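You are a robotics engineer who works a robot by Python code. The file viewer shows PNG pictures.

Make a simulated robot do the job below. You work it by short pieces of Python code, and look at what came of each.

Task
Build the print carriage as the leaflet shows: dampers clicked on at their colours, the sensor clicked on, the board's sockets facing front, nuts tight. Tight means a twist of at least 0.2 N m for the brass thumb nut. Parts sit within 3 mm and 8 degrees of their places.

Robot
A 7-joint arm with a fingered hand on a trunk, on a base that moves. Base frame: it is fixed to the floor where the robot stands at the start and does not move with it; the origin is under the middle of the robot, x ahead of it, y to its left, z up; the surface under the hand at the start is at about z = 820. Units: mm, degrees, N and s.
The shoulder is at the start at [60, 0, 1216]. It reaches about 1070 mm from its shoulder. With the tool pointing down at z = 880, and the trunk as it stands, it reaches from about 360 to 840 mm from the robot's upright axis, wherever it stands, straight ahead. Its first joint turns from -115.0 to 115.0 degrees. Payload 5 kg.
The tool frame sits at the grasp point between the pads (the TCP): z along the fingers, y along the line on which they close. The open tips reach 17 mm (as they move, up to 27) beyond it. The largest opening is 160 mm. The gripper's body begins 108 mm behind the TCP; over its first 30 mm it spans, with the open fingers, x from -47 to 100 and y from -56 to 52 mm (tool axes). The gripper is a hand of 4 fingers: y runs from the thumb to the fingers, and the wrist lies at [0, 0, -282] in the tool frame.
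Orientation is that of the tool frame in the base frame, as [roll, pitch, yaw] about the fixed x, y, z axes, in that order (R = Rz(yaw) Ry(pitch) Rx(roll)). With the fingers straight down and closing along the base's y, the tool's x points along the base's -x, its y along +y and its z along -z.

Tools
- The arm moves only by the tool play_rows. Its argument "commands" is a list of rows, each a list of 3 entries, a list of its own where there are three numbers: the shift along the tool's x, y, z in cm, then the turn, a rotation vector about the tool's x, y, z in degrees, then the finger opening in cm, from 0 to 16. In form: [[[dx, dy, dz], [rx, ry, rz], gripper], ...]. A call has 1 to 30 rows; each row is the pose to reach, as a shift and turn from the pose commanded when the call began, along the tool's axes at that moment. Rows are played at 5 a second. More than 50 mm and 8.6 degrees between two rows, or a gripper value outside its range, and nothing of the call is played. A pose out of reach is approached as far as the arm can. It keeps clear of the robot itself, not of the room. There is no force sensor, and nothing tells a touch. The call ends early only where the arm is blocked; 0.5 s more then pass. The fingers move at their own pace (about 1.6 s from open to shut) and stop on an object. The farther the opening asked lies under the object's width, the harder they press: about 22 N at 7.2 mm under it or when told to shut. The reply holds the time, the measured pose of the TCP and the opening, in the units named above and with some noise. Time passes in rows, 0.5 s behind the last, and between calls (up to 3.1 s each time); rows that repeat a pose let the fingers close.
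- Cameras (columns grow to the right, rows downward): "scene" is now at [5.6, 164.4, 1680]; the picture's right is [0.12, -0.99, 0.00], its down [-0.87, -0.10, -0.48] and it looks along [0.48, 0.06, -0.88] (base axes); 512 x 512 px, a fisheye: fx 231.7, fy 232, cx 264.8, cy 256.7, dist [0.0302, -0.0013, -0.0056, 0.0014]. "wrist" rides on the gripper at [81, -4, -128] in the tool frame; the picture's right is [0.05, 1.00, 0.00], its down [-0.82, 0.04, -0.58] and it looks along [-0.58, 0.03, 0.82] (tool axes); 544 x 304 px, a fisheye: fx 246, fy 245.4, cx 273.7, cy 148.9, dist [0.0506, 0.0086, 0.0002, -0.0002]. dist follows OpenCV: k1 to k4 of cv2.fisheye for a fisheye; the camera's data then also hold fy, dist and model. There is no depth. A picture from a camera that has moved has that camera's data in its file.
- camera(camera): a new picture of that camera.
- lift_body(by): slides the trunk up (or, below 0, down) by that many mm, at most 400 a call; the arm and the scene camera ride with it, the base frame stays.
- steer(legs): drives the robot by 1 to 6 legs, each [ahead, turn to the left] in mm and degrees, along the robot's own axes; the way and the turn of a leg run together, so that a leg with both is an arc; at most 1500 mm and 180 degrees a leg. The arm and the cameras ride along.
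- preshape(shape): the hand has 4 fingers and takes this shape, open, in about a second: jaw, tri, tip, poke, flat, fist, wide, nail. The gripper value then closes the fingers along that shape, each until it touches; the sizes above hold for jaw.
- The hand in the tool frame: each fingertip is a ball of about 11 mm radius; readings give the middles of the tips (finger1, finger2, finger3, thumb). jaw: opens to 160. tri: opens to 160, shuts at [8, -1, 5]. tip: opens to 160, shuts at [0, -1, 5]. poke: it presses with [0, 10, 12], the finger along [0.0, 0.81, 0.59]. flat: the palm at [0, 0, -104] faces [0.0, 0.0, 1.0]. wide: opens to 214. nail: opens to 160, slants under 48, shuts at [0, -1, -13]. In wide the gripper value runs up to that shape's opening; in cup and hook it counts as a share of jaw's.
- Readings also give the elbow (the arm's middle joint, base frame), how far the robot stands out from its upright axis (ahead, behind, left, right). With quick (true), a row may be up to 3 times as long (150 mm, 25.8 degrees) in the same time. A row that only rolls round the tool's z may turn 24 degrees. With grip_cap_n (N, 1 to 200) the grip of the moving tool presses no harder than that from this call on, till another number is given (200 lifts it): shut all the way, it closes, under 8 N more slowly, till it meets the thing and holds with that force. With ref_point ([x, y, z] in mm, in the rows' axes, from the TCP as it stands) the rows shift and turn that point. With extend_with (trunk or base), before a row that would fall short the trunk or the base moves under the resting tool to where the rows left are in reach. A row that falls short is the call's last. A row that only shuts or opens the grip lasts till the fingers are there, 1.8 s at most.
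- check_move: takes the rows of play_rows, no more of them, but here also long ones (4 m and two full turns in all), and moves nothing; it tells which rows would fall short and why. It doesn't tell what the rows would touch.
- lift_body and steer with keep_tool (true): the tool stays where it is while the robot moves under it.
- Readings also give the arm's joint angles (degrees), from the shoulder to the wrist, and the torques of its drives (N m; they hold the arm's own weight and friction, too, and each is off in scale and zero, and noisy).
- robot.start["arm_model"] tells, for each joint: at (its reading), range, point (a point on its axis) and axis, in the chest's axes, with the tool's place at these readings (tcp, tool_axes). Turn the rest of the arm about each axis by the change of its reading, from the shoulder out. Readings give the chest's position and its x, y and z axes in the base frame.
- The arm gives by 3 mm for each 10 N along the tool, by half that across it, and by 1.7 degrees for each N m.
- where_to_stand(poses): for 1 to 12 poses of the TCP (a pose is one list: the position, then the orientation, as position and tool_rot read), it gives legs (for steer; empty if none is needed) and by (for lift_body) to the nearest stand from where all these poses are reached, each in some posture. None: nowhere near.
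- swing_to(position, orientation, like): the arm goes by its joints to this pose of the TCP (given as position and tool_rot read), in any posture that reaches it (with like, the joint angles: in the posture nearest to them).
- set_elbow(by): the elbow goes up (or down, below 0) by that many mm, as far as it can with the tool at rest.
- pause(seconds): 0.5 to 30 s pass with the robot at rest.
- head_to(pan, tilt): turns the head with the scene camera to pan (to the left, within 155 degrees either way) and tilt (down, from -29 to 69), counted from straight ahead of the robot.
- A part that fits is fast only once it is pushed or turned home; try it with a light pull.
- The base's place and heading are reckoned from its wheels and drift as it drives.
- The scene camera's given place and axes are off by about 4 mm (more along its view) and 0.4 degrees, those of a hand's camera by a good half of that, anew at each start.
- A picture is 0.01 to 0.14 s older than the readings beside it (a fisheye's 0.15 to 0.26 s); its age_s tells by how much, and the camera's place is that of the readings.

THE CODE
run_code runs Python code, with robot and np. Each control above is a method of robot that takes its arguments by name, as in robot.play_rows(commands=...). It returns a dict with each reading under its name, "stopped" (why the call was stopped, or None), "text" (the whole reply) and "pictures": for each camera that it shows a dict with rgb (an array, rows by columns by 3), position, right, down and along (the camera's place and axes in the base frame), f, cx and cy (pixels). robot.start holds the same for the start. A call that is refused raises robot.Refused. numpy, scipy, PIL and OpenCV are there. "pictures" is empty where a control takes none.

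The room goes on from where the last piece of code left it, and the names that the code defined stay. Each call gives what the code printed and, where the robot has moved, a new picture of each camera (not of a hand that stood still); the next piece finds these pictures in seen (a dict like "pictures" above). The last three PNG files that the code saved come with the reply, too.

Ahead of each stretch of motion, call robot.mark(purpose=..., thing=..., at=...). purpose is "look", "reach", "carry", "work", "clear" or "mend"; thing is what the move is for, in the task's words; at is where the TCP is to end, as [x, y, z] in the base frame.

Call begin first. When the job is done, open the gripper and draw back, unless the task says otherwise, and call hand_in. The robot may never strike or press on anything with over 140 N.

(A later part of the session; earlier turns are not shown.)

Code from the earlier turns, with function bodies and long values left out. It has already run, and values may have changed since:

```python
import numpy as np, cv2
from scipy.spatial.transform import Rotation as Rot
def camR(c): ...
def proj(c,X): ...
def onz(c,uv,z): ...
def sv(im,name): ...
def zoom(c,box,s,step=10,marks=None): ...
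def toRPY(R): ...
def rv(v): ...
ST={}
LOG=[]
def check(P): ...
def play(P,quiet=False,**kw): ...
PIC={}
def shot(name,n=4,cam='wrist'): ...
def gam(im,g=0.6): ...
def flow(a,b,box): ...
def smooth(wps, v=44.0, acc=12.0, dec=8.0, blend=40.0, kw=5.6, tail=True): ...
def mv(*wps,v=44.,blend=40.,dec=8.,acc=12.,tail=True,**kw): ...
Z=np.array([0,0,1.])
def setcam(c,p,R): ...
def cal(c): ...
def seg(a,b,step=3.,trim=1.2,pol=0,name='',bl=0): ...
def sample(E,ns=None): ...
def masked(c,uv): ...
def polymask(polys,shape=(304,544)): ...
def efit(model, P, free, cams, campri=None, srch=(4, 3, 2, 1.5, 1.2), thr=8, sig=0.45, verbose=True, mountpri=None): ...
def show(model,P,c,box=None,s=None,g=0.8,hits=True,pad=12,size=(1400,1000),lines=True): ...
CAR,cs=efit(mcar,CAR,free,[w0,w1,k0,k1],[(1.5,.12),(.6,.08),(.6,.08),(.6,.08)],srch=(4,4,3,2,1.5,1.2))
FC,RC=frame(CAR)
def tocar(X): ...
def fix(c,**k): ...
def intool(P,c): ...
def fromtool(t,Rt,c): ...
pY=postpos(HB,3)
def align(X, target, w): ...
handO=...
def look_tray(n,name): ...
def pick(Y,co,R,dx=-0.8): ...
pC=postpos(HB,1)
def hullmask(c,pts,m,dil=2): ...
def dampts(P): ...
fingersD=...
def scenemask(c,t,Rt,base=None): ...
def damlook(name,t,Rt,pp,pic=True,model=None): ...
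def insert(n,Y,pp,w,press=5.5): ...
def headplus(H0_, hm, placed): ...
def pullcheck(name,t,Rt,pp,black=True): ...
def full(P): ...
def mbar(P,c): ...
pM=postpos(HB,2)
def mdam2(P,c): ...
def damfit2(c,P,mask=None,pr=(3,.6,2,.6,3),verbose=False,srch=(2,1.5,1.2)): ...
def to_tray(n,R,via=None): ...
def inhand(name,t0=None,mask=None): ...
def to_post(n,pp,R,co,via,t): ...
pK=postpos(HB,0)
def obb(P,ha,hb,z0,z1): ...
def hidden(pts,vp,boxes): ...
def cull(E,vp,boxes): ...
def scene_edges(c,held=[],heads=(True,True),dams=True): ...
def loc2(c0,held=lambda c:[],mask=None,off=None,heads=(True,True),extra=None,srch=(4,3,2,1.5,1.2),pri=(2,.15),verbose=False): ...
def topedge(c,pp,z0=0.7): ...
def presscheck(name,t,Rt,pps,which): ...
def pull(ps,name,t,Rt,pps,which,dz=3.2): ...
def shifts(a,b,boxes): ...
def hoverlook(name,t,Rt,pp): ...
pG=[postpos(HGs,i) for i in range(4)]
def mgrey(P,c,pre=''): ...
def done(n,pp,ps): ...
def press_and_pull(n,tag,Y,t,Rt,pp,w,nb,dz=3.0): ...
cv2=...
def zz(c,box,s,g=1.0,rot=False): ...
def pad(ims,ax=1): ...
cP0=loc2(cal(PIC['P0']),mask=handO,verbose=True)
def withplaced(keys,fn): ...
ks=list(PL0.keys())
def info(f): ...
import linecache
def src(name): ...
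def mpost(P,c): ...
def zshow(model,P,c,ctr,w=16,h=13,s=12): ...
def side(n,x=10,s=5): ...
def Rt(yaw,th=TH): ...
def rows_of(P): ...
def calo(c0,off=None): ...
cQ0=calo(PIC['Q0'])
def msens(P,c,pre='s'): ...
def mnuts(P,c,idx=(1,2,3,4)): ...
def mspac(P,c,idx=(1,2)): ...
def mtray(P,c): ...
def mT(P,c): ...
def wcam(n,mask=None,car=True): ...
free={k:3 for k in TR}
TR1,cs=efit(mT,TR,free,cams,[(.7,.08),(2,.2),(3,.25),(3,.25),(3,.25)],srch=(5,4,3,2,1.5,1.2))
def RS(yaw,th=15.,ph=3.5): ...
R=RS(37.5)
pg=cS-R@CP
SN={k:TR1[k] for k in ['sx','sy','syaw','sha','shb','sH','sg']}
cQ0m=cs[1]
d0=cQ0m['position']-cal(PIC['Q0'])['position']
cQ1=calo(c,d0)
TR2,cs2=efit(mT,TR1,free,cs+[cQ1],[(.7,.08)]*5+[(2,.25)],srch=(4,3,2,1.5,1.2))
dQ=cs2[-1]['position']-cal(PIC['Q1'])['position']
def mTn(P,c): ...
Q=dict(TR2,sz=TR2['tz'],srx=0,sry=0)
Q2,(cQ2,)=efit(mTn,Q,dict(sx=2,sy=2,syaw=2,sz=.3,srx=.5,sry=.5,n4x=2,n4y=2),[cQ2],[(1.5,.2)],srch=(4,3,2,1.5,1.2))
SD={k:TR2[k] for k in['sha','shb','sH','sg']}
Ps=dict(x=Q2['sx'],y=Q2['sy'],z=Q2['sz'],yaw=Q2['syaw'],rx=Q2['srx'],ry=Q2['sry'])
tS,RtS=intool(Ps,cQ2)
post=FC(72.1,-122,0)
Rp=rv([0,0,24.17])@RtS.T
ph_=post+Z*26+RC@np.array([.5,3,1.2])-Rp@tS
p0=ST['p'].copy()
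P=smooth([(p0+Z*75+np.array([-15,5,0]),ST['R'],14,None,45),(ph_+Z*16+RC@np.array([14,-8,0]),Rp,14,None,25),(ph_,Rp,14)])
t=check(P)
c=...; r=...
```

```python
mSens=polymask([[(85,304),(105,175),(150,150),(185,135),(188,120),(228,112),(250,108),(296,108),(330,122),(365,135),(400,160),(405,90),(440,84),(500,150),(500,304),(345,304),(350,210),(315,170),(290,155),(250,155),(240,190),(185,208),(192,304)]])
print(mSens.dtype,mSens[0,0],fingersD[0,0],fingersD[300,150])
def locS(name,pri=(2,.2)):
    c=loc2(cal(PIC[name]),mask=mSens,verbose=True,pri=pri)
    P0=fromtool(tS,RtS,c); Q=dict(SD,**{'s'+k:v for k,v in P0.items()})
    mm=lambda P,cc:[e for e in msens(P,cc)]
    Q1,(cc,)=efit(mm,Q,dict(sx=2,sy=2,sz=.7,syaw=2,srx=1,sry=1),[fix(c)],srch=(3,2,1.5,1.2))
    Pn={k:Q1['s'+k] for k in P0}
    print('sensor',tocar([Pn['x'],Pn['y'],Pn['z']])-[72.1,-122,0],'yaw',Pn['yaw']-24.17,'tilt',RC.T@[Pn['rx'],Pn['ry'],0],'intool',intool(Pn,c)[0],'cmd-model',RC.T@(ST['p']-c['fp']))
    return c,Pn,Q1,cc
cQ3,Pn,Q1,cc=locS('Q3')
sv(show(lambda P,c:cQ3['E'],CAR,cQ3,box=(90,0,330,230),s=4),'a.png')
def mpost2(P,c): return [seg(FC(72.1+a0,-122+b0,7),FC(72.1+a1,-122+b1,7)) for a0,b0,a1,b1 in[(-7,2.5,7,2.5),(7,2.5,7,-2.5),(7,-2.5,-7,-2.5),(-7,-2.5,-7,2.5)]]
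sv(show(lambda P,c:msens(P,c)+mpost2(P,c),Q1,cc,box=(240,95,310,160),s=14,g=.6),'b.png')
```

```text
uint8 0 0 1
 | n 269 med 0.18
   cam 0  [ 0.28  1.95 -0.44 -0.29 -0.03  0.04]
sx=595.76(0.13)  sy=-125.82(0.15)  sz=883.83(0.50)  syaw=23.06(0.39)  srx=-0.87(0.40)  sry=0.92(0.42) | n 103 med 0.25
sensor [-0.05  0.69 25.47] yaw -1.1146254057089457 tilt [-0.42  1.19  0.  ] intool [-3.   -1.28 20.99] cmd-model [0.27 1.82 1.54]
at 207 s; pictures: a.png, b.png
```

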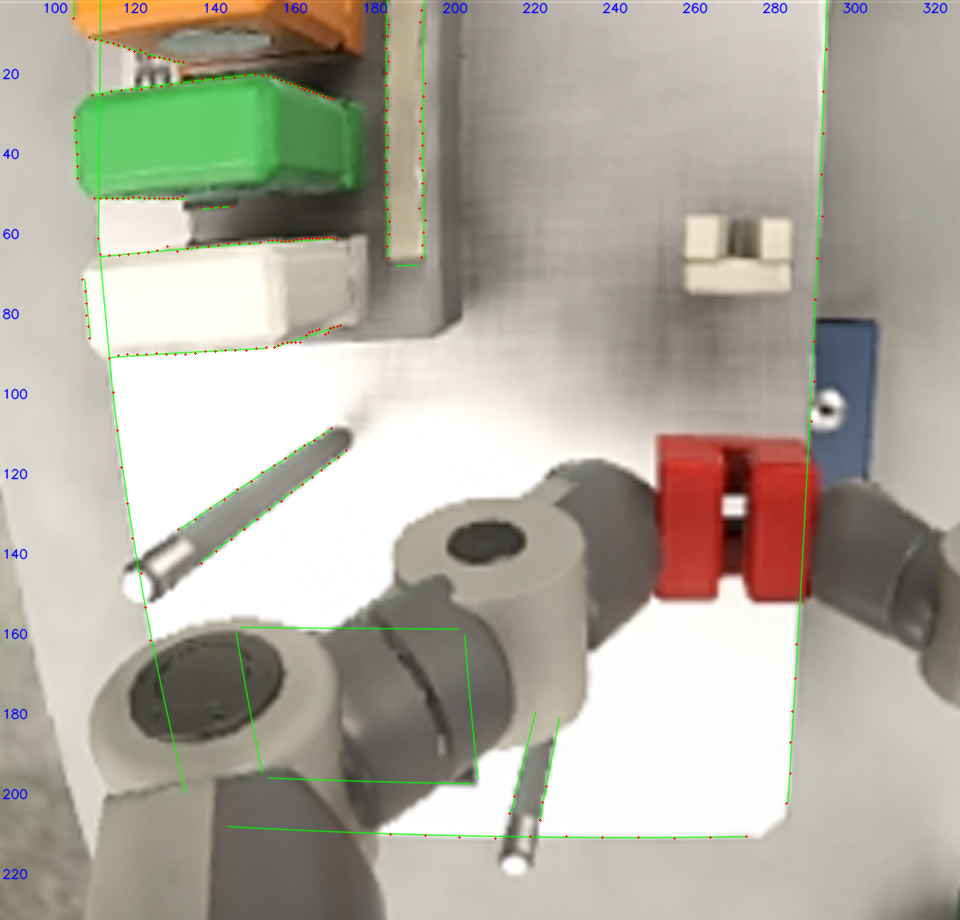

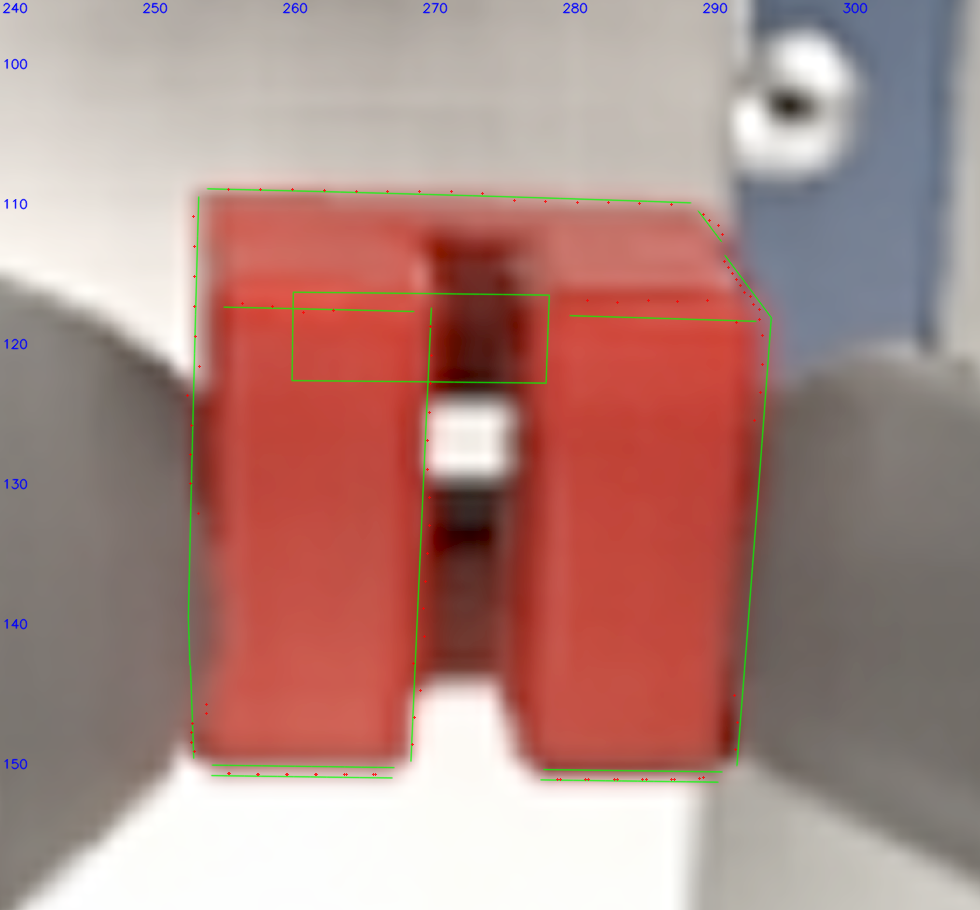

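```python
align.co=ST['p']-cQ3['fp']
X=np.array([Pn['x'],Pn['y'],Pn['z']])
pn,Rn=align(X,FC(72.1,-122,9.5),[-0.2,0.6,-0.8])
r=mv((pn,Rn,14),v=10); play([(pn,Rn,14)],quiet=True); c=shot('Q4')
cQ4,Pn,Q1,cc=locS('Q4')
sv(pad([zoom(cQ4,(90,60,330,230),3.5,20),show(lambda P,c:msens(P,c)+mpost2(P,c),Q1,cc,box=(245,100,300,160),s=12,g=.6)]),'b.png')
```

```text
t 208.4 pos [596.5, -127.7, 890.5] rot [175.9, -14.8, 114.5] grip 20.3 stopped None
   q [13.3, 42.0, 5.5, 107.3, 3.1, 46.1, -69.5] tau [-1.2, -24.9, 1.16, -7.68, 0.35, 0.05, 0.18] trunk [-825.0, 165.0]
   err [ 0.09 -0.8  -0.01] rot err [-0.19 -0.06 -0.22]
 | n 268 med 0.2
   cam 0  [-0.1   0.83 -1.43 -0.17 -0.09 -0.04]
sx=596.60(0.28)  sy=-125.70(0.16)  sz=867.48(0.53)  syaw=24.28(0.47)  srx=-0.42(0.52)  sry=-0.88(0.68) | n 99 med 0.74
sensor [0.77 0.45 9.12] yaw 0.10909649401017774 tilt [-0.74 -0.63  0.  ] intool [-2.79 -0.62 20.69] cmd-model [0.18 1.51 2.31]
at 209 s; pictures: scene, wrist, b.png
```

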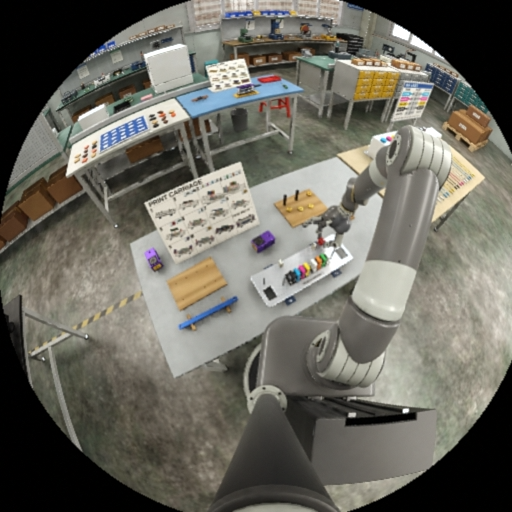

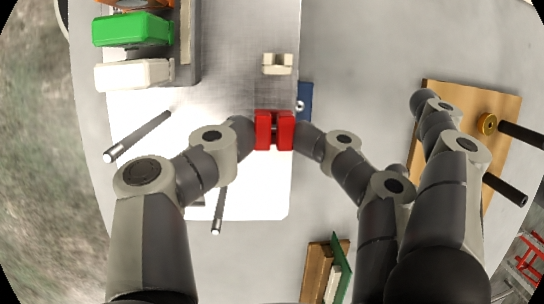

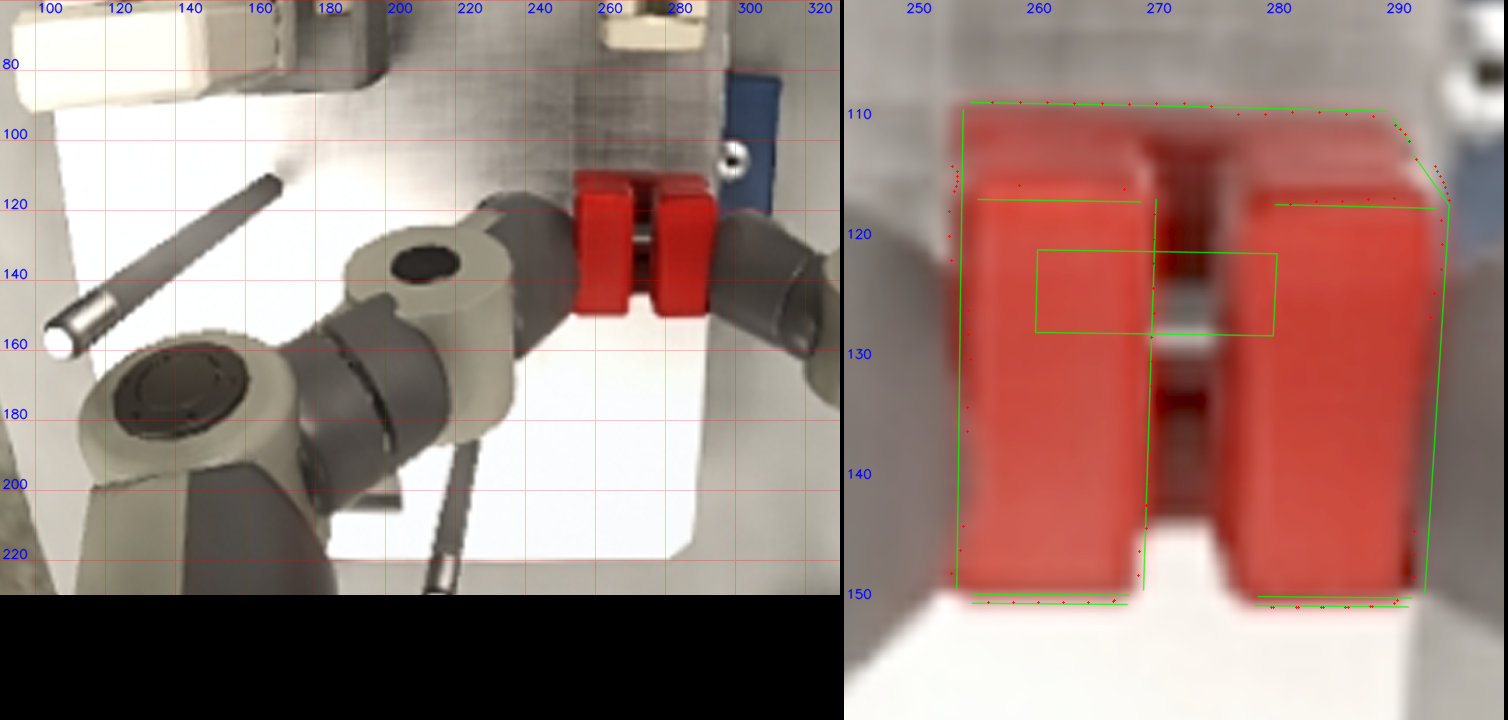

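```python
robot.mark(purpose='work',thing='sensor',at=(ST['p']-Z*9).tolist())
p0=ST['p']+RC@np.array([-.2,-.2,0]); Rn=ST['R']; pseat=p0-Z*9.1
r=play([(p0-Z*d,Rn,14) for d in(1.5,3.5,6,8.5,11,13,14.8,14.8)])
print(r['fingertips']); c=shot('Q5')
cQ5,Pn,Q1,cc=locS('Q5')
sv(pad([zoom(cQ5,(90,60,330,230),3.5,20),show(lambda P,c:msens(P,c)+mpost2(P,c),Q1,cc,box=(245,100,300,160),s=12,g=.6)]),'b.png')
```

```text
t 210.4 pos [597.5, -127.8, 878.8] rot [175.9, -14.7, 114.5] grip 20.3 stopped None
   q [13.4, 43.4, 5.6, 107.0, 3.5, 44.8, -69.3] tau [-0.61, -21.71, -0.14, -4.31, -0.29, -0.24, 0.03] trunk [-825.0, 165.0]
   err [ 1.19 -0.63  3.09] rot err [-0.28 -0.1  -0.22]
[[30.6, 94.5, 3.5], [-0.6, 19.9, 5.8], [-30.1, 94.3, 3.3], [0.7, -21.1, 3.1]]
 | n 260 med 0.22
   cam 0  [-0.41  0.84  0.6  -0.23 -0.13 -0.02]
sx=596.23(0.16)  sy=-127.00(0.15)  sz=855.83(0.51)  syaw=23.68(0.44)  srx=0.11(0.42)  sry=0.10(0.47) | n 105 med 0.33
sensor [-0.11 -0.58 -2.53] yaw -0.4908691236785998 tilt [0.14 0.04 0.  ] intool [-3.36 -1.03 21.21] cmd-model [ 0.49  1.9  -1.52]
at 210 s; pictures: scene, wrist, b.png
```

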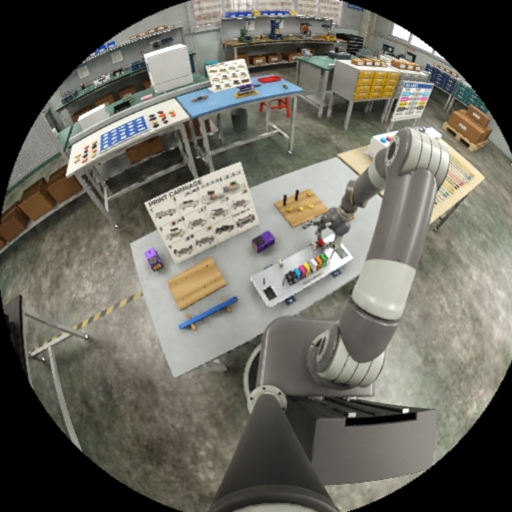

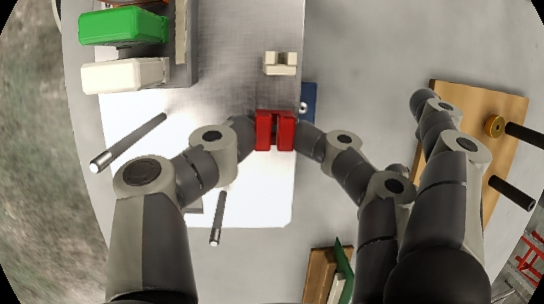

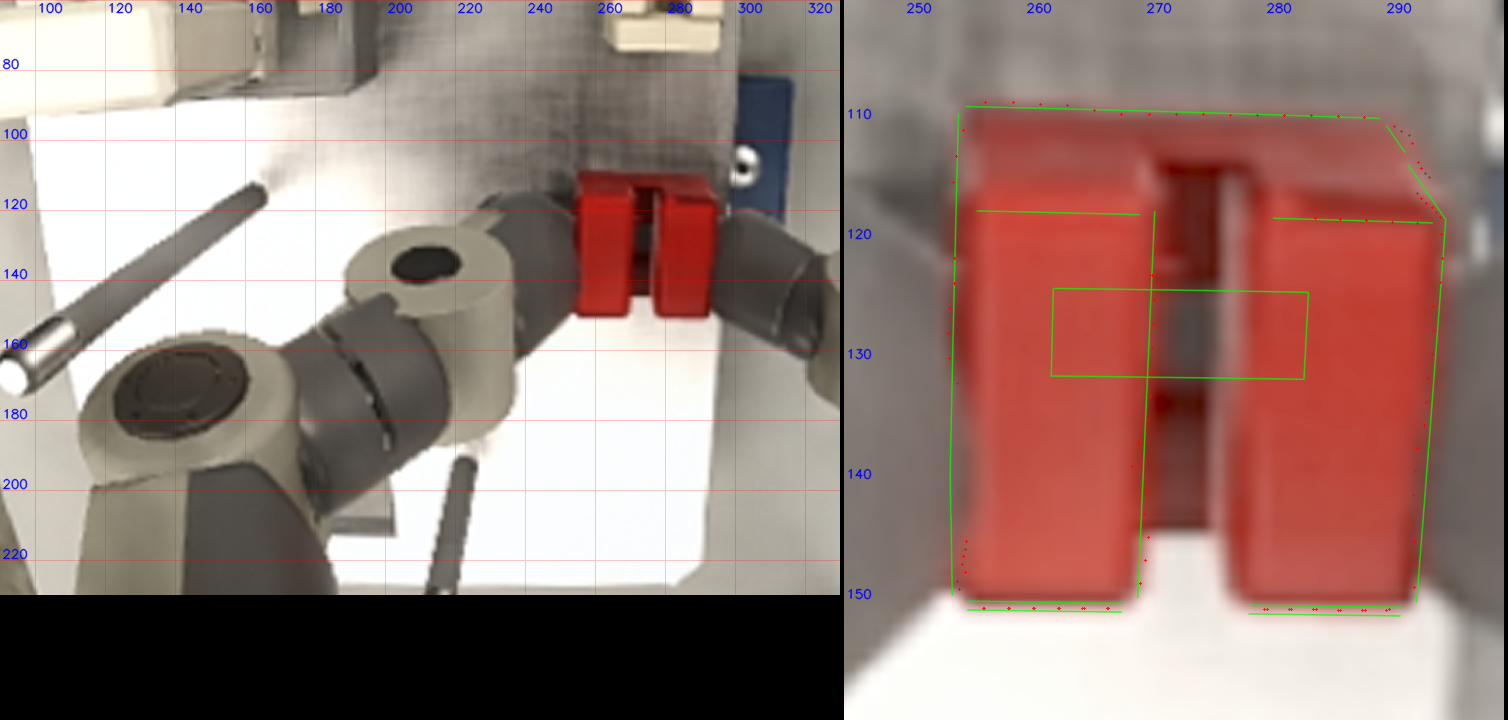

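```python
pseat=p0-Z*11.7
r=play([(pseat-Z*d,Rn,14) for d in(4.8,6,6)]); print(r['fingertips'])
r=play([(pseat+Z*d,Rn,14) for d in(-3,0,2,3.5,3.5,3.5)]); print(r['fingertips']); c=shot('Q6')
cQ6,Pn,Q1,cc=locS('Q6')
sv(pad([zoom(cQ5,(220,60,330,180),6,20),zoom(cQ6,(220,60,330,180),6,20)]),'b.png')
```

```text
t 211.1 pos [597.4, -127.9, 878.5] rot [176.1, -14.7, 114.4] grip 20.4 stopped None
   q [13.2, 43.5, 5.4, 106.8, 3.3, 45.0, -69.1] tau [-0.56, -18.66, -0.27, -4.31, -0.49, -0.94, 0.02] trunk [-825.0, 165.0]
   err [ 1.09 -0.73  5.69] rot err [-0.36  0.08 -0.27]
[[30.6, 94.5, 3.5], [-0.6, 19.9, 5.8], [-30.1, 94.3, 3.3], [0.7, -21.1, 3.1]]
t 212.4 pos [597.5, -129.1, 880.9] rot [175.8, -14.9, 114.5] grip 20.5 stopped None
   q [13.5, 42.9, 5.7, 107.2, 3.5, 44.9, -69.4] tau [-0.09, -24.83, 1.08, -6.46, -0.02, 0.58, 0.06] trunk [-825.0, 165.0]
   err [ 1.19 -1.93 -1.41] rot err [-0.06 -0.1  -0.25]
[[30.6, 94.5, 3.5], [-0.6, 19.9, 5.8], [-30.1, 94.3, 3.3], [0.7, -21.1, 3.1]]
 | n 258 med 0.22
   cam 0  [-0.61  1.63 -0.92 -0.27 -0.18 -0.08]
sx=596.79(0.23)  sy=-126.74(0.15)  sz=858.47(0.51)  syaw=25.11(0.43)  srx=-0.40(0.44)  sry=-1.38(0.59) | n 113 med 0.34
sensor [ 0.52 -0.58  0.1 ] yaw 0.9397303184885466 tilt [-0.93 -1.1   0.  ] intool [-3.48 -0.49 21.06] cmd-model [0.44 1.74 2.6 ]
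at 212 s; pictures: scene, wrist, b.png
```

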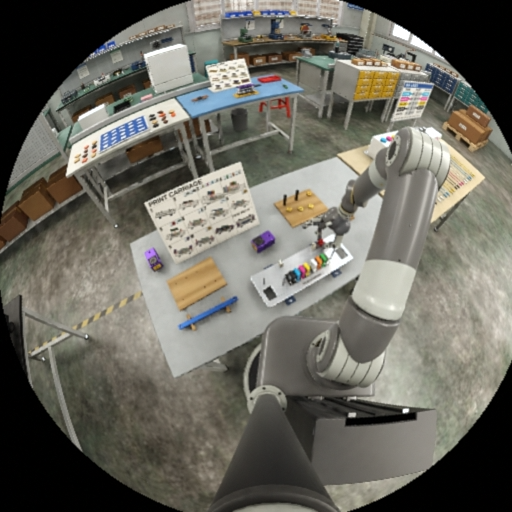

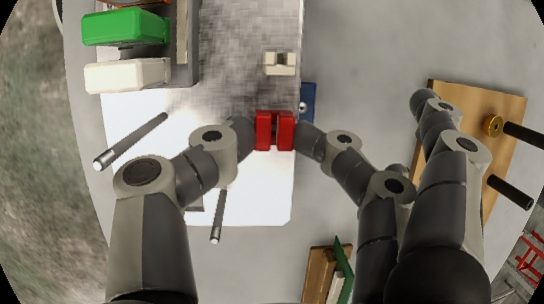

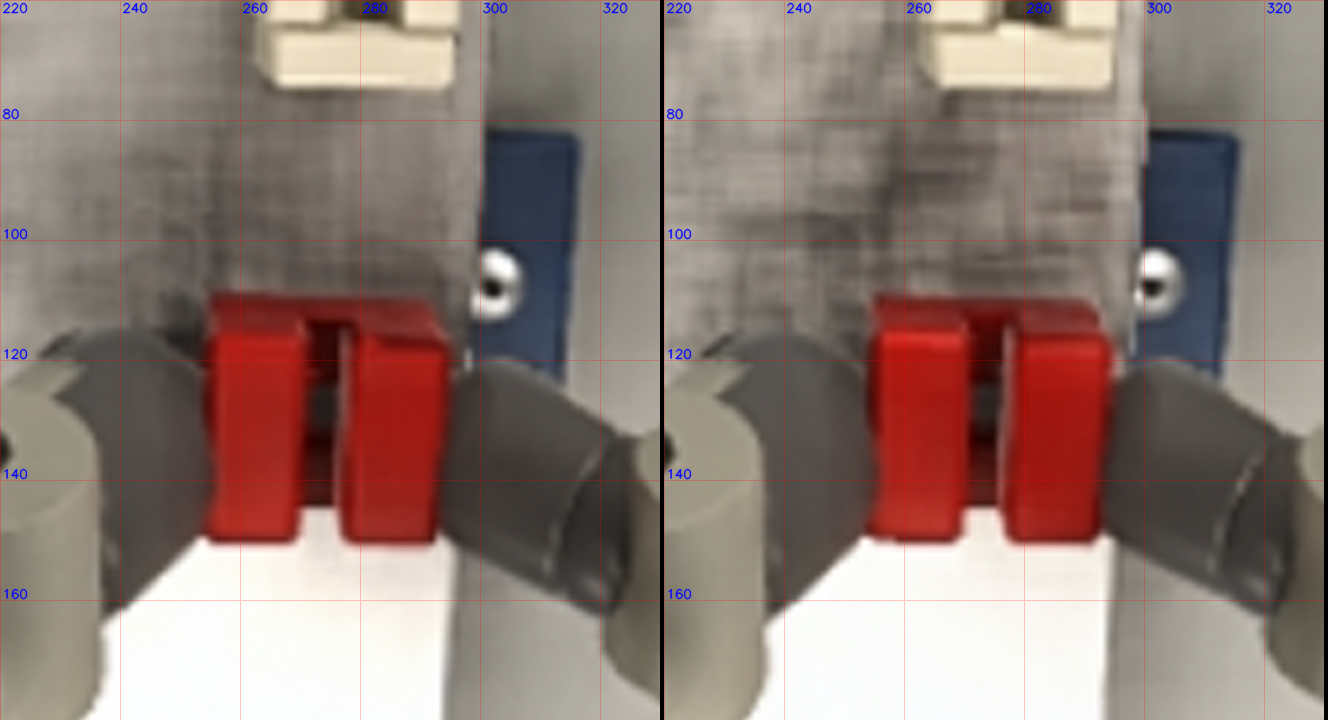

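```python
for (p,R_,g),r in LOG[-40:]:
    e=np.array(r['position'])-p
    if g<25: print(r['clock'],np.round(p,1),np.round(e,1),r['joint torques'][:6])
for c in [cQ3,cQ4,cQ5,cQ6]: print(tocar(c['position']),tocar(c['fp']))
```

```text
117.2 [442.2  32.4 928.1] [0.3 0.1 0.8] [-0.71, -14.58, -3.91, -4.64, -0.17, -0.25]
118.9 [443.   32.1 908.3] [-0.1 -0.8  4.9] [-0.94, -10.52, -2.24, -2.23, -0.14, -0.4]
119.9 [443.   32.1 917. ] [-0.  -1.  -0.9] [-0.17, -15.38, -3.77, -5.0, -0.11, -0.2]
120.6 [443.   32.1 919. ] [ 0.1 -1.7 -1.3] [-1.37, -15.05, -3.91, -5.3, -0.12, -0.12]
129.3 [481.8 327.9 866.4] [ 1.7 -1.   0.1] [-0.34, -23.56, -7.93, -5.61, -0.08, -0.16]
133.6 [483.2 -58.6 927.4] [ 0.6 -0.6 -0.6] [-0.22, -16.79, -4.02, -4.95, -0.22, -0.33]
135.2 [483.1 -58.3 908.9] [ 1.7 -0.1  5.8] [-0.42, -11.67, -2.2, -2.98, 0.04, -0.49]
136.3 [483.1 -58.3 918.4] [ 1.5 -0.4  0.3] [-0.6, -16.62, -5.14, -5.66, -0.08, -0.07]
146.6 [483.7 497.5 867.2] [ 0.8 -1.4  0.6] [-0.36, -28.7, -8.7, -7.15, -0.16, -0.28]
152.1 [492.2 -78.5 928.4] [-0.2 -0.8 -1. ] [0.17, -17.26, -4.97, -5.37, -0.12, -0.3]
153.8 [492.4 -78.5 910.4] [ 1.  -1.3  4.7] [-0.76, -13.66, -3.41, -3.72, -0.15, -0.39]
154.8 [492.4 -78.5 919.7] [ 0.  -0.5  0.6] [-1.35, -16.75, -5.25, -5.09, -0.29, -0.11]
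164.6 [435.4 416.6 866.5] [ 1.9 -1.2 -0.2] [-0.21, -24.83, -8.44, -6.03, -0.22, -0.16]
169.7 [501.9 -98.8 929.2] [ 1.2 -1.4 -1.4] [-0.87, -17.07, -5.4, -5.38, -0.08, -0.29]
171.3 [501.6 -99.6 910.7] [0.5 0.8 3.6] [1.09, -12.24, -4.07, -3.27, -0.25, -1.14]
172.4 [501.6 -99.6 919.7] [ 1.  -0.8 -0.6] [-1.12, -17.71, -6.44, -5.57, -0.14, -0.34]
182.5 [529.  408.5 865.6] [ 2.  -0.9 -0.1] [-0.29, -27.53, -8.52, -7.16, -0.18, -0.23]
187.8 [ 510.3 -118.8  926.7] [ 0.4 -1.6 -0.9] [-0.36, -18.02, -5.71, -5.52, -0.11, -0.32]
189.4 [ 510.4 -119.8  907.7] [ 0.3 -0.3  5.7] [0.94, -12.53, -3.75, -3.74, -0.17, -1.09]
190.6 [ 510.4 -119.8  917. ] [ 0.1 -0.5 -0.1] [0.63, -18.49, -6.04, -6.23, -0.29, -0.37]
204.0 [ 820.6 -201.4  850.9] [-0.9 -0.8  0.5] [-0.27, -36.18, 0.4, -11.09, 0.46, 0.28]
205.1 [ 807.1 -196.8  902.6] [-0.1 -0.7  0.9] [-0.39, -35.15, 0.76, -11.99, 0.27, 0.19]
207.3 [ 596.2 -126.2  906.5] [ 0.2 -2.4 -0.2] [-0.51, -24.54, 0.85, -7.41, 0.29, 0.18]
208.4 [ 596.4 -126.9  890.5] [ 0.1 -0.8 -0. ] [-1.2, -24.9, 1.16, -7.68, 0.35, 0.05]
208.7 [ 596.4 -126.9  890.5] [-0.  -0.6  0.1] [-0.37, -25.43, 1.36, -6.9, 0.23, 0.08]
210.4 [ 596.3 -127.2  875.7] [ 1.2 -0.6  3.1] [-0.61, -21.71, -0.14, -4.31, -0.29, -0.24]
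211.1 [ 596.3 -127.2  872.8] [ 1.1 -0.7  5.7] [-0.56, -18.66, -0.27, -4.31, -0.49, -0.94]
212.4 [ 596.3 -127.2  882.3] [ 1.2 -1.9 -1.4] [-0.09, -24.83, 1.08, -6.46, -0.02, 0.58]
[ 61.22 -76.32 190.36] [  72.07 -123.63   46.58]
[ 59.   -77.61 173.7 ] [  72.02 -124.09   29.83]
[ 58.46 -78.01 162.67] [  71.51 -124.68   18.86]
[ 58.26 -77.81 165.11] [  71.56 -124.51   21.34]
at 212 s; pictures: none, as the robot has not moved
```

```python
src('press_and_pull')
for n in ['O2','O3','O4']:
    c=withplaced(ks[:-1],lambda:loc2(cal(PIC[n]),mask=fingersD)); print(n,tocar(c['position']),tocar(c['fp']),PIC[n]['cp'],PIC[n]['tp'],topedge(c,pG[3]))
print(topedge(cP0,pG[3]))
```

```text
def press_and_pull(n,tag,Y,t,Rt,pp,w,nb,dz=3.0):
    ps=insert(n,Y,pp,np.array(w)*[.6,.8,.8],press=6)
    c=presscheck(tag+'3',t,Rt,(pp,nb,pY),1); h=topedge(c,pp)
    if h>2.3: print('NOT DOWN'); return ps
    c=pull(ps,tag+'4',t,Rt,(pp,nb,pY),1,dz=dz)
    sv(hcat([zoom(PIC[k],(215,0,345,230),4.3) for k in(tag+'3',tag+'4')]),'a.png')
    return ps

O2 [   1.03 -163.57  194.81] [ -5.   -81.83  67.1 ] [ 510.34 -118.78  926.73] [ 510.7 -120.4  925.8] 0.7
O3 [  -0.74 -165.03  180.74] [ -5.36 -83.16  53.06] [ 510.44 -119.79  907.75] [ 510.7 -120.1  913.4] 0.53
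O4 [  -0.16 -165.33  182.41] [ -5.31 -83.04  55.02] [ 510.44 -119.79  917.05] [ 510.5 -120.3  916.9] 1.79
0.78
at 212 s; pictures: none, as the robot has not moved
```

```python
src('pull'); src('presscheck'); src('insert')
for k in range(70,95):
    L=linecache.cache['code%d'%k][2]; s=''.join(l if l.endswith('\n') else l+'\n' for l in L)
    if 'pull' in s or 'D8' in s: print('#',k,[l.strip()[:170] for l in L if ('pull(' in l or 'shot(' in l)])
```

```text
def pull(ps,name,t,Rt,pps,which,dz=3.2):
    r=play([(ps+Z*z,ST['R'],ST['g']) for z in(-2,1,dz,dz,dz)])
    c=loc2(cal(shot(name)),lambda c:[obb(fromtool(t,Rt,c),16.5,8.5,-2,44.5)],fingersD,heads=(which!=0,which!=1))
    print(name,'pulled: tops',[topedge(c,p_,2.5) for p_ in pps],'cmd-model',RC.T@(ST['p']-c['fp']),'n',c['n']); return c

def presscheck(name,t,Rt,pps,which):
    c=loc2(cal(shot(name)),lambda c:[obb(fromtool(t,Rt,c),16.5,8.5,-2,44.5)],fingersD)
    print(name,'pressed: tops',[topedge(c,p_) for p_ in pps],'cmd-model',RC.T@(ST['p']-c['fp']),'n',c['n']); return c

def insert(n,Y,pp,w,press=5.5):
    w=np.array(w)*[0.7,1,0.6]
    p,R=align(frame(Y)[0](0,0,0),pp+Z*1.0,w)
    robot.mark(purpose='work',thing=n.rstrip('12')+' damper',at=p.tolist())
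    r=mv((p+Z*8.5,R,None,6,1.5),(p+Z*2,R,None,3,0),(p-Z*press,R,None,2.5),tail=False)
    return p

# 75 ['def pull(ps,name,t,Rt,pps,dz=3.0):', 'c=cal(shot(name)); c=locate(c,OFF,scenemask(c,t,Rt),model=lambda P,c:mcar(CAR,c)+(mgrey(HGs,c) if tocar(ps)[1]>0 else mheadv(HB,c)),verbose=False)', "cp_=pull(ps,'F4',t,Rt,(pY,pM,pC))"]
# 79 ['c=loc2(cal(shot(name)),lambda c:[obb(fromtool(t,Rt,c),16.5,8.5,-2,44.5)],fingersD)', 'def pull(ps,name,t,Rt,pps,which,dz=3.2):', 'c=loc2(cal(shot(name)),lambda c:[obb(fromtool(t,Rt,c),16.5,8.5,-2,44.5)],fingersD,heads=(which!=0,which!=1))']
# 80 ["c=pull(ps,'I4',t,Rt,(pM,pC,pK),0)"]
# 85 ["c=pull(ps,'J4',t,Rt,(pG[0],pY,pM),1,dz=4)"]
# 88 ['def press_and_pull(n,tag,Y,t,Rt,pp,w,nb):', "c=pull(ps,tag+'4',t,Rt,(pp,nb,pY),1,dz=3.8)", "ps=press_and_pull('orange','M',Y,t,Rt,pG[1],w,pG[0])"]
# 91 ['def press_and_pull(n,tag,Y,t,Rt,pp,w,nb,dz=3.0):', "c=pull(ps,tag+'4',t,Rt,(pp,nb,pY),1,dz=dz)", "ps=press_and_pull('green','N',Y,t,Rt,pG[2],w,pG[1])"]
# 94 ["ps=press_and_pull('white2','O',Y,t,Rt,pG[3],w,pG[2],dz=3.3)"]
at 212 s; pictures: none, as the robot has not moved
```

```python
seqs=[('yellow','D6','D7','D8',pY),('cyan','E2','E3','E4',pC),('magenta','F2','F3','F4',pM),('black','I2','I3','I4',pK),('black','I2','I3','I5',pK),('white1','J2','J3','J4',pG[0]),('orange','M2','M3','M4',pG[1]),('green','N2','N3','N4',pG[2]),('white2','O2','O3','O4',pG[3])]
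for n,a,b,d,pp in seqs:
    row=[]
    for k in (a,b,d):
        c=withplaced(ks[:ks.index(n)],lambda:loc2(cal(PIC[k]),held=lambda c:[(c['fp']-Z*10,RC,np.array([17,9,26.]))],mask=fingersD,pri=(4,.2)))
        row.append('%s cmd %.1f read %.1f vis %.1f top %.1f |'%(k,PIC[k]['cp'][2],PIC[k]['tp'][2],c['fp'][2],topedge(c,pp,1.5) if k!=a else 0))
    print(n,*row)
print([topedge(cP0,p_) for p_ in [pK,pC,pM,pY]+list(pG)])
```

```text
yellow D6 cmd 906.9 read 909.5 vis 909.7 top 0.0 | D7 cmd 903.9 read 909.9 vis 909.0 top 1.1 | D8 cmd 914.6 read 913.5 vis 911.1 top 1.6 |
cyan E2 cmd 929.3 read 929.6 vis 928.4 top 0.0 | E3 cmd 909.5 read 913.5 vis 912.2 top 1.2 | E4 cmd 917.8 read 917.4 vis 913.8 top 1.6 |
magenta F2 cmd 928.6 read 928.6 vis 928.5 top 0.0 | F3 cmd 908.2 read 914.3 vis 912.0 top 0.8 | F4 cmd 916.7 read 915.0 vis 913.7 top 1.2 |
black I2 cmd 928.1 read 928.9 vis 928.9 top 0.0 | I3 cmd 908.3 read 913.2 vis 912.7 top 0.5 | I4 cmd 917.0 read 916.1 vis 914.2 top 1.2 |
black I2 cmd 928.1 read 928.9 vis 928.9 top 0.0 | I3 cmd 908.3 read 913.2 vis 912.7 top 0.5 | I5 cmd 919.0 read 917.7 vis 915.6 top 2.2 |
white1 J2 cmd 927.4 read 926.8 vis 927.0 top 0.0 | J3 cmd 908.9 read 914.7 vis 913.5 top 1.2 | J4 cmd 918.4 read 918.7 vis 916.2 top 2.4 |
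orange M2 cmd 928.4 read 927.4 vis 927.3 top 0.0 | M3 cmd 910.4 read 915.1 vis 913.7 top 1.0 | M4 cmd 919.7 read 920.3 vis 918.6 top 3.9 |
green N2 cmd 929.2 read 927.8 vis 927.8 top 0.0 | N3 cmd 910.7 read 914.3 vis 913.7 top 0.8 | N4 cmd 919.7 read 919.1 vis 918.0 top 2.7 |
white2 O2 cmd 926.7 read 925.8 vis 925.5 top 0.0 | O3 cmd 907.7 read 913.4 vis 911.4 top 0.5 | O4 cmd 917.0 read 916.9 vis 912.8 top 0.9 |
[0.8, 0.97, 1.39, 0.83, 0.65, 0.65, 0.8, 0.78]
at 212 s; pictures: none, as the robot has not moved
```

```python
src('shifts'); src('flow')
ims=[]
for n,a,b,d,pp in seqs[5:]:
    ims.append(pad([gam(zoom(PIC[k],(225,60,330,200),3.6,20),1.3) for k in (a,b,d)]))
sv(pad(ims[:2],0),'a.png'); sv(pad(ims[2:],0),'b.png')
```

```text
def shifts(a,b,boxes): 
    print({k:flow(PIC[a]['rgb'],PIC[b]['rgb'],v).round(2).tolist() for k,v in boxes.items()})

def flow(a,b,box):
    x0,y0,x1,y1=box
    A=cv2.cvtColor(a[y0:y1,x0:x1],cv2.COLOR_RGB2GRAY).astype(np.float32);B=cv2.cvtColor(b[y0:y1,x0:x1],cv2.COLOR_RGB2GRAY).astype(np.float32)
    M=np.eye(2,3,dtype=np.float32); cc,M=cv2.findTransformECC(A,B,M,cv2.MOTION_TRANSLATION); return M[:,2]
at 212 s; pictures: a.png, b.png
```

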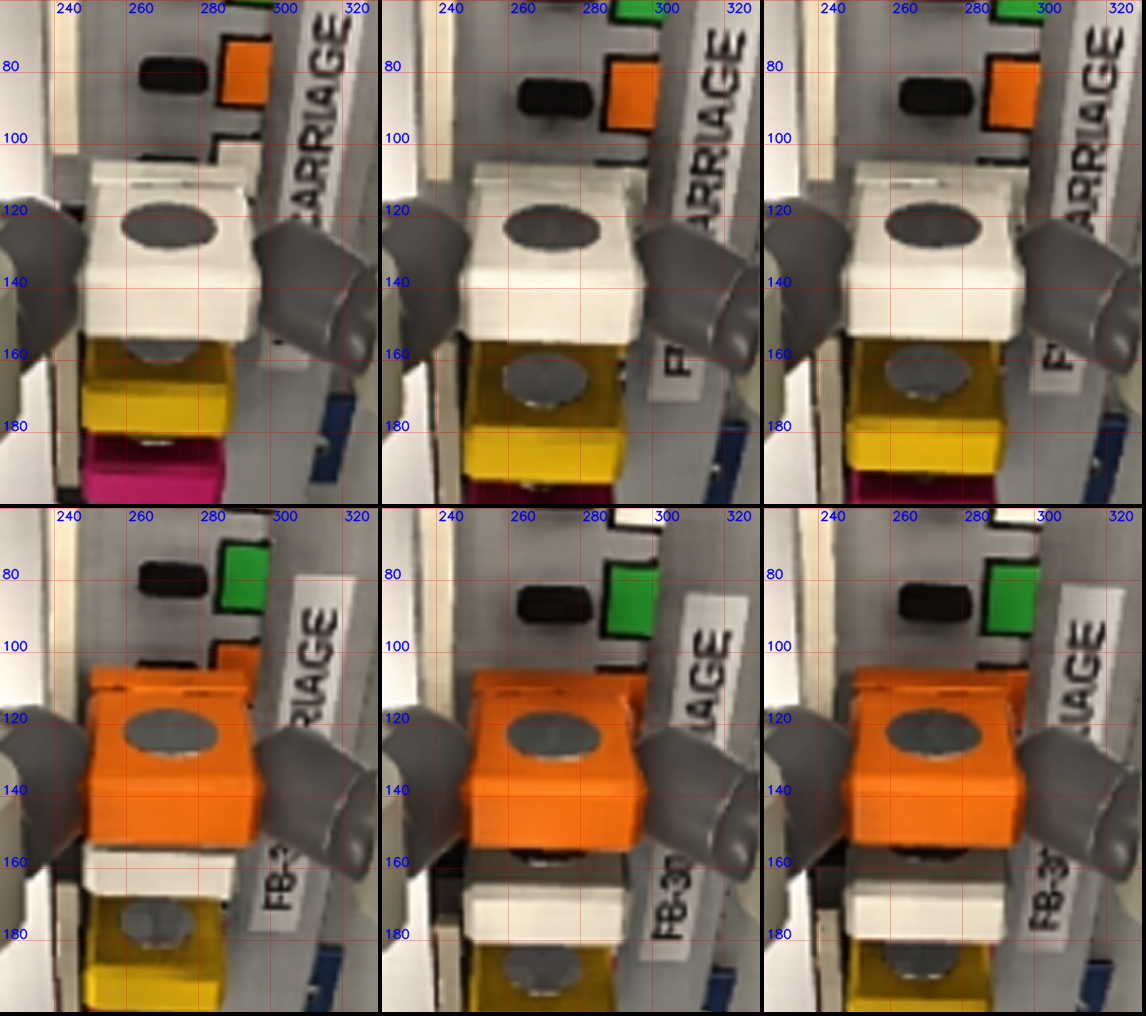

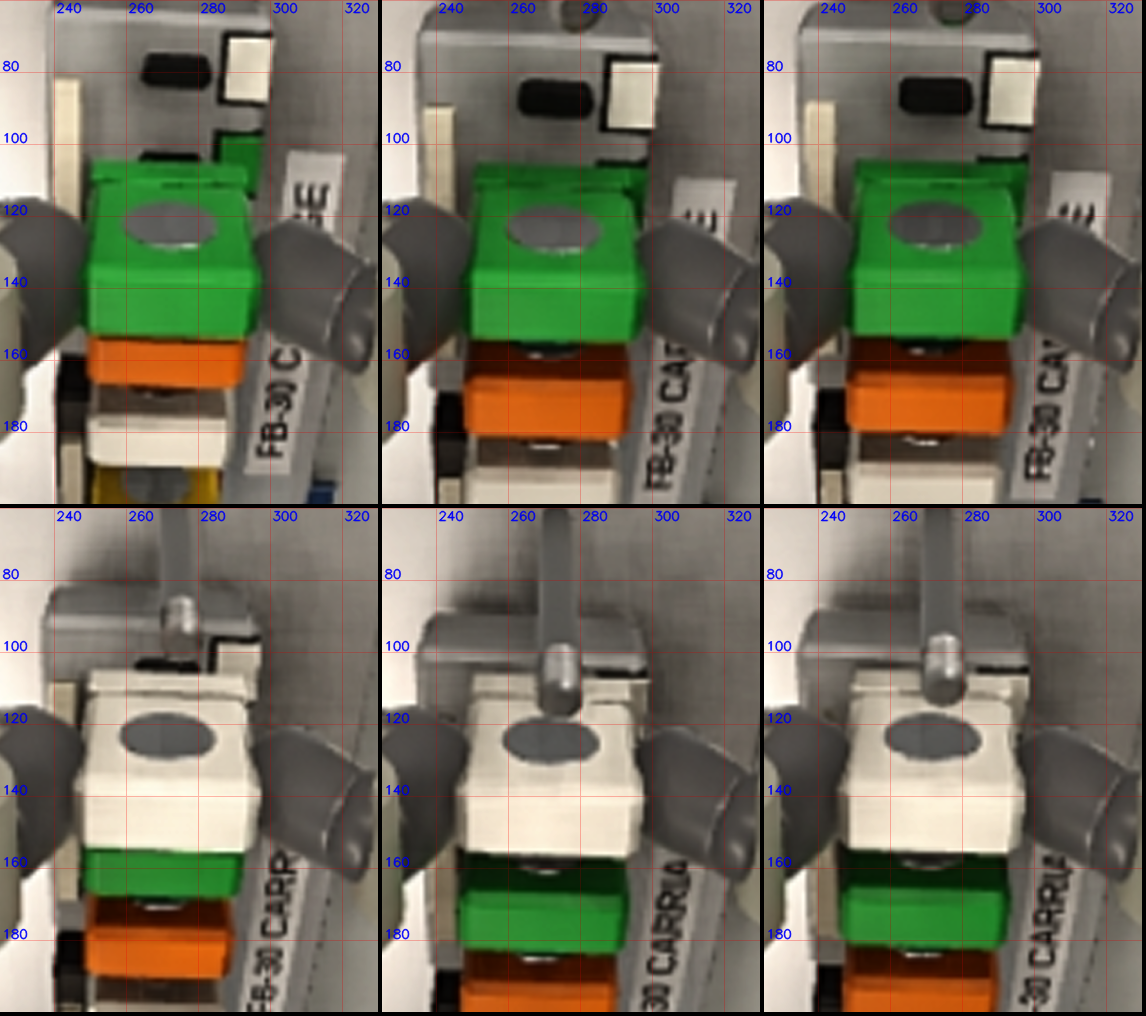

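```python
from scipy.optimize import least_squares
def relpose(c,rgb2,mask,E=None,verbose=False):
    # normal flow on the model's edge points from picture c (localised) to rgb2 -> camera shift
    E=c['E'] if E is None else E
    p,t,pol,bl,nm,ns=sample(E); uv=proj(c,p); tv=proj(c,p+t*.2)-uv; tv/=np.linalg.norm(tv,axis=1)[:,None]+1e-9; nr=np.stack([tv[:,1],-tv[:,0]],1)
    ok=masked(dict(c,mask=mask),uv)&(uv[:,0]>8)&(uv[:,0]<536)&(uv[:,1]>8)&(uv[:,1]<296)&((p-c['position'])@c['along']>10)
    A=c['rgb'].astype(np.float32); B=rgb2.astype(np.float32); s=np.arange(-3,3.1,.5); sh=np.arange(-5,5.01,.1)
    out=[]
    for i in np.where(ok)[0]:
        g=lambda I,o:cv2.remap(I,(uv[i,0]+np.add.outer(o,s)*nr[i,0]).astype(np.float32),(uv[i,1]+np.add.outer(o,s)*nr[i,1]).astype(np.float32),cv2.INTER_CUBIC)
        a=g(A,np.array([0.]))[0]; b=g(B,sh); a=a-a.mean(0); b=b-b.mean(1,keepdims=True)
        if a.std()<8: continue
        cc=(b*a).sum((1,2))/np.sqrt((b*b).sum((1,2))*(a*a).sum()+1e-6); j=np.argmax(cc-0.0005*sh**2)
        if cc[j]>.97 and 0<j<len(sh)-1: out.append((i,sh[j]))
    I=np.array([o[0] for o in out]); d=np.array([o[1] for o in out])
    def f(x):
        Rr=rv(x[3:]); cc=setcam(c,c['fp']+Rr@(c['position']-c['fp'])+x[:3],Rr@camR(c)); return np.r_[((proj(cc,p[I])-uv[I])*nr[I]).sum(1)-d,x[3:]*.5]
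    r=least_squares(f,np.zeros(6),loss='cauchy',f_scale=.25)
    return RC.T@r.x[:3],RC.T@r.x[3:],len(I),np.median(np.abs(r.fun))
for n,a,b,d,pp in seqs:
    c=withplaced(ks[:ks.index(n)],lambda:loc2(cal(PIC[b]),held=lambda c:[(c['fp']-Z*10,RC,np.array([17,9,26.]))],mask=fingersD))
    tt,w,m,e=relpose(c,PIC[d]['rgb'],fingersD)
    print(n,d,'hand moved',tt.round(1),w.round(2),m,round(e,2),'| cmd above pressed reading %.1f'%(PIC[d]['cp'][2]-PIC[b]['tp'][2]),'read diff %.1f'%(PIC[d]['tp'][2]-PIC[b]['tp'][2]),'in hand',flow(PIC[b]['rgb'],PIC[d]['rgb'],(252,113,292,134)).round(2))
tt,w,m,e=relpose(cQ5,PIC['Q6']['rgb'],mSens); print('sensor',tt,w,m,e,flow(PIC['Q5']['rgb'],PIC['Q6']['rgb'],(256,106,292,154)),flow(PIC['Q4']['rgb'],PIC['Q5']['rgb'],(256,136,292,154)),flow(PIC['Q4']['rgb'],PIC['Q6']['rgb'],(256,136,292,154)))
```

```text
yellow D8 hand moved [-0.2  0.3  2. ] [-0.06  0.25 -0.08] 500 0.17 | cmd above pressed reading 4.7 read diff 3.6 in hand [-0.1  -0.05]
cyan E4 hand moved [0.  0.3 1.4] [-0.12  0.01  0.05] 442 0.13 | cmd above pressed reading 4.3 read diff 3.9 in hand [ 0.5  -2.22]
magenta F4 hand moved [-0.1  0.   1.3] [0.36 0.33 0.05] 298 0.18 | cmd above pressed reading 2.4 read diff 0.7 in hand [ 0.23 -0.94]
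black I4 hand moved [-0.   0.1  1.7] [-0.49  0.37  0.02] 265 0.14 | cmd above pressed reading 3.8 read diff 2.9 in hand [-0.39 -2.04]
black I5 hand moved [-0.1 -0.1  3.2] [-0.17  0.45  0.04] 250 0.17 | cmd above pressed reading 5.8 read diff 4.5 in hand [ 0.73 -2.24]
white1 J4 hand moved [-0.1 -0.3  2.6] [ 0.06  0.07 -0.02] 439 0.21 | cmd above pressed reading 3.7 read diff 4.0 in hand [-0.33 -0.62]
orange M4 hand moved [-0.2 -0.9  4. ] [0.41 0.39 0.25] 326 0.34 | cmd above pressed reading 4.6 read diff 5.2 in hand [-0.22 -0.29]
green N4 hand moved [-0.1 -0.9  3.6] [0.23 0.34 0.08] 326 0.18 | cmd above pressed reading 5.4 read diff 4.8 in hand [-1.94  6.01]
white2 O4 hand moved [ 0.  -1.2  2.3] [0.3  0.21 0.12] 292 0.19 | cmd above pressed reading 3.6 read diff 3.5 in hand [-0.05 -0.93]
sensor [0.01 0.21 2.36] [-0.1  -0.    0.04] 199 0.17089174799916562 [-0.26 -0.  ] [0.34 0.23] [0.32 0.12]
at 212 s; pictures: none, as the robot has not moved
```

```python
print('Q4->Q6',relpose(cQ6,PIC['Q4']['rgb'],mSens)); 
r=play([(pseat+Z*d,Rn,14) for d in(5.5,5.5)]); print(r['fingertips']); c=shot('Q7')
print('Q6->Q7',relpose(cQ6,PIC['Q7']['rgb'],mSens),flow(PIC['Q6']['rgb'],PIC['Q7']['rgb'],(256,136,292,154)))
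sv(pad([gam(zoom(PIC[k],(245,100,300,160),8,10),.6) for k in('Q5','Q6','Q7')]),'b.png')
```

```text
Q4->Q6 (array([0.35, 0.4 , 7.59]), array([-0.24,  0.44,  0.11]), 123, np.float64(0.18309599993610504))
t 213.0 pos [597.1, -128.3, 883.2] rot [175.8, -14.8, 114.5] grip 20.5 stopped None
   q [13.5, 42.7, 5.7, 107.3, 3.3, 45.2, -69.4] tau [0.78, -25.23, 1.27, -5.65, 0.12, 0.51, 0.04] trunk [-825.0, 165.0]
   err [ 0.79 -1.13 -1.11] rot err [-0.15 -0.14 -0.25]
[[30.6, 94.5, 3.5], [0.0, 19.7, 6.1], [-30.1, 94.3, 3.3], [0.7, -21.1, 3.1]]
Q6->Q7 (array([ 0.09, -0.13,  1.77]), array([ 0.02,  0.14, -0.02]), 197, np.float64(0.13788391145155232)) [-0.27  0.  ]
at 213 s; pictures: scene, wrist, b.png
```

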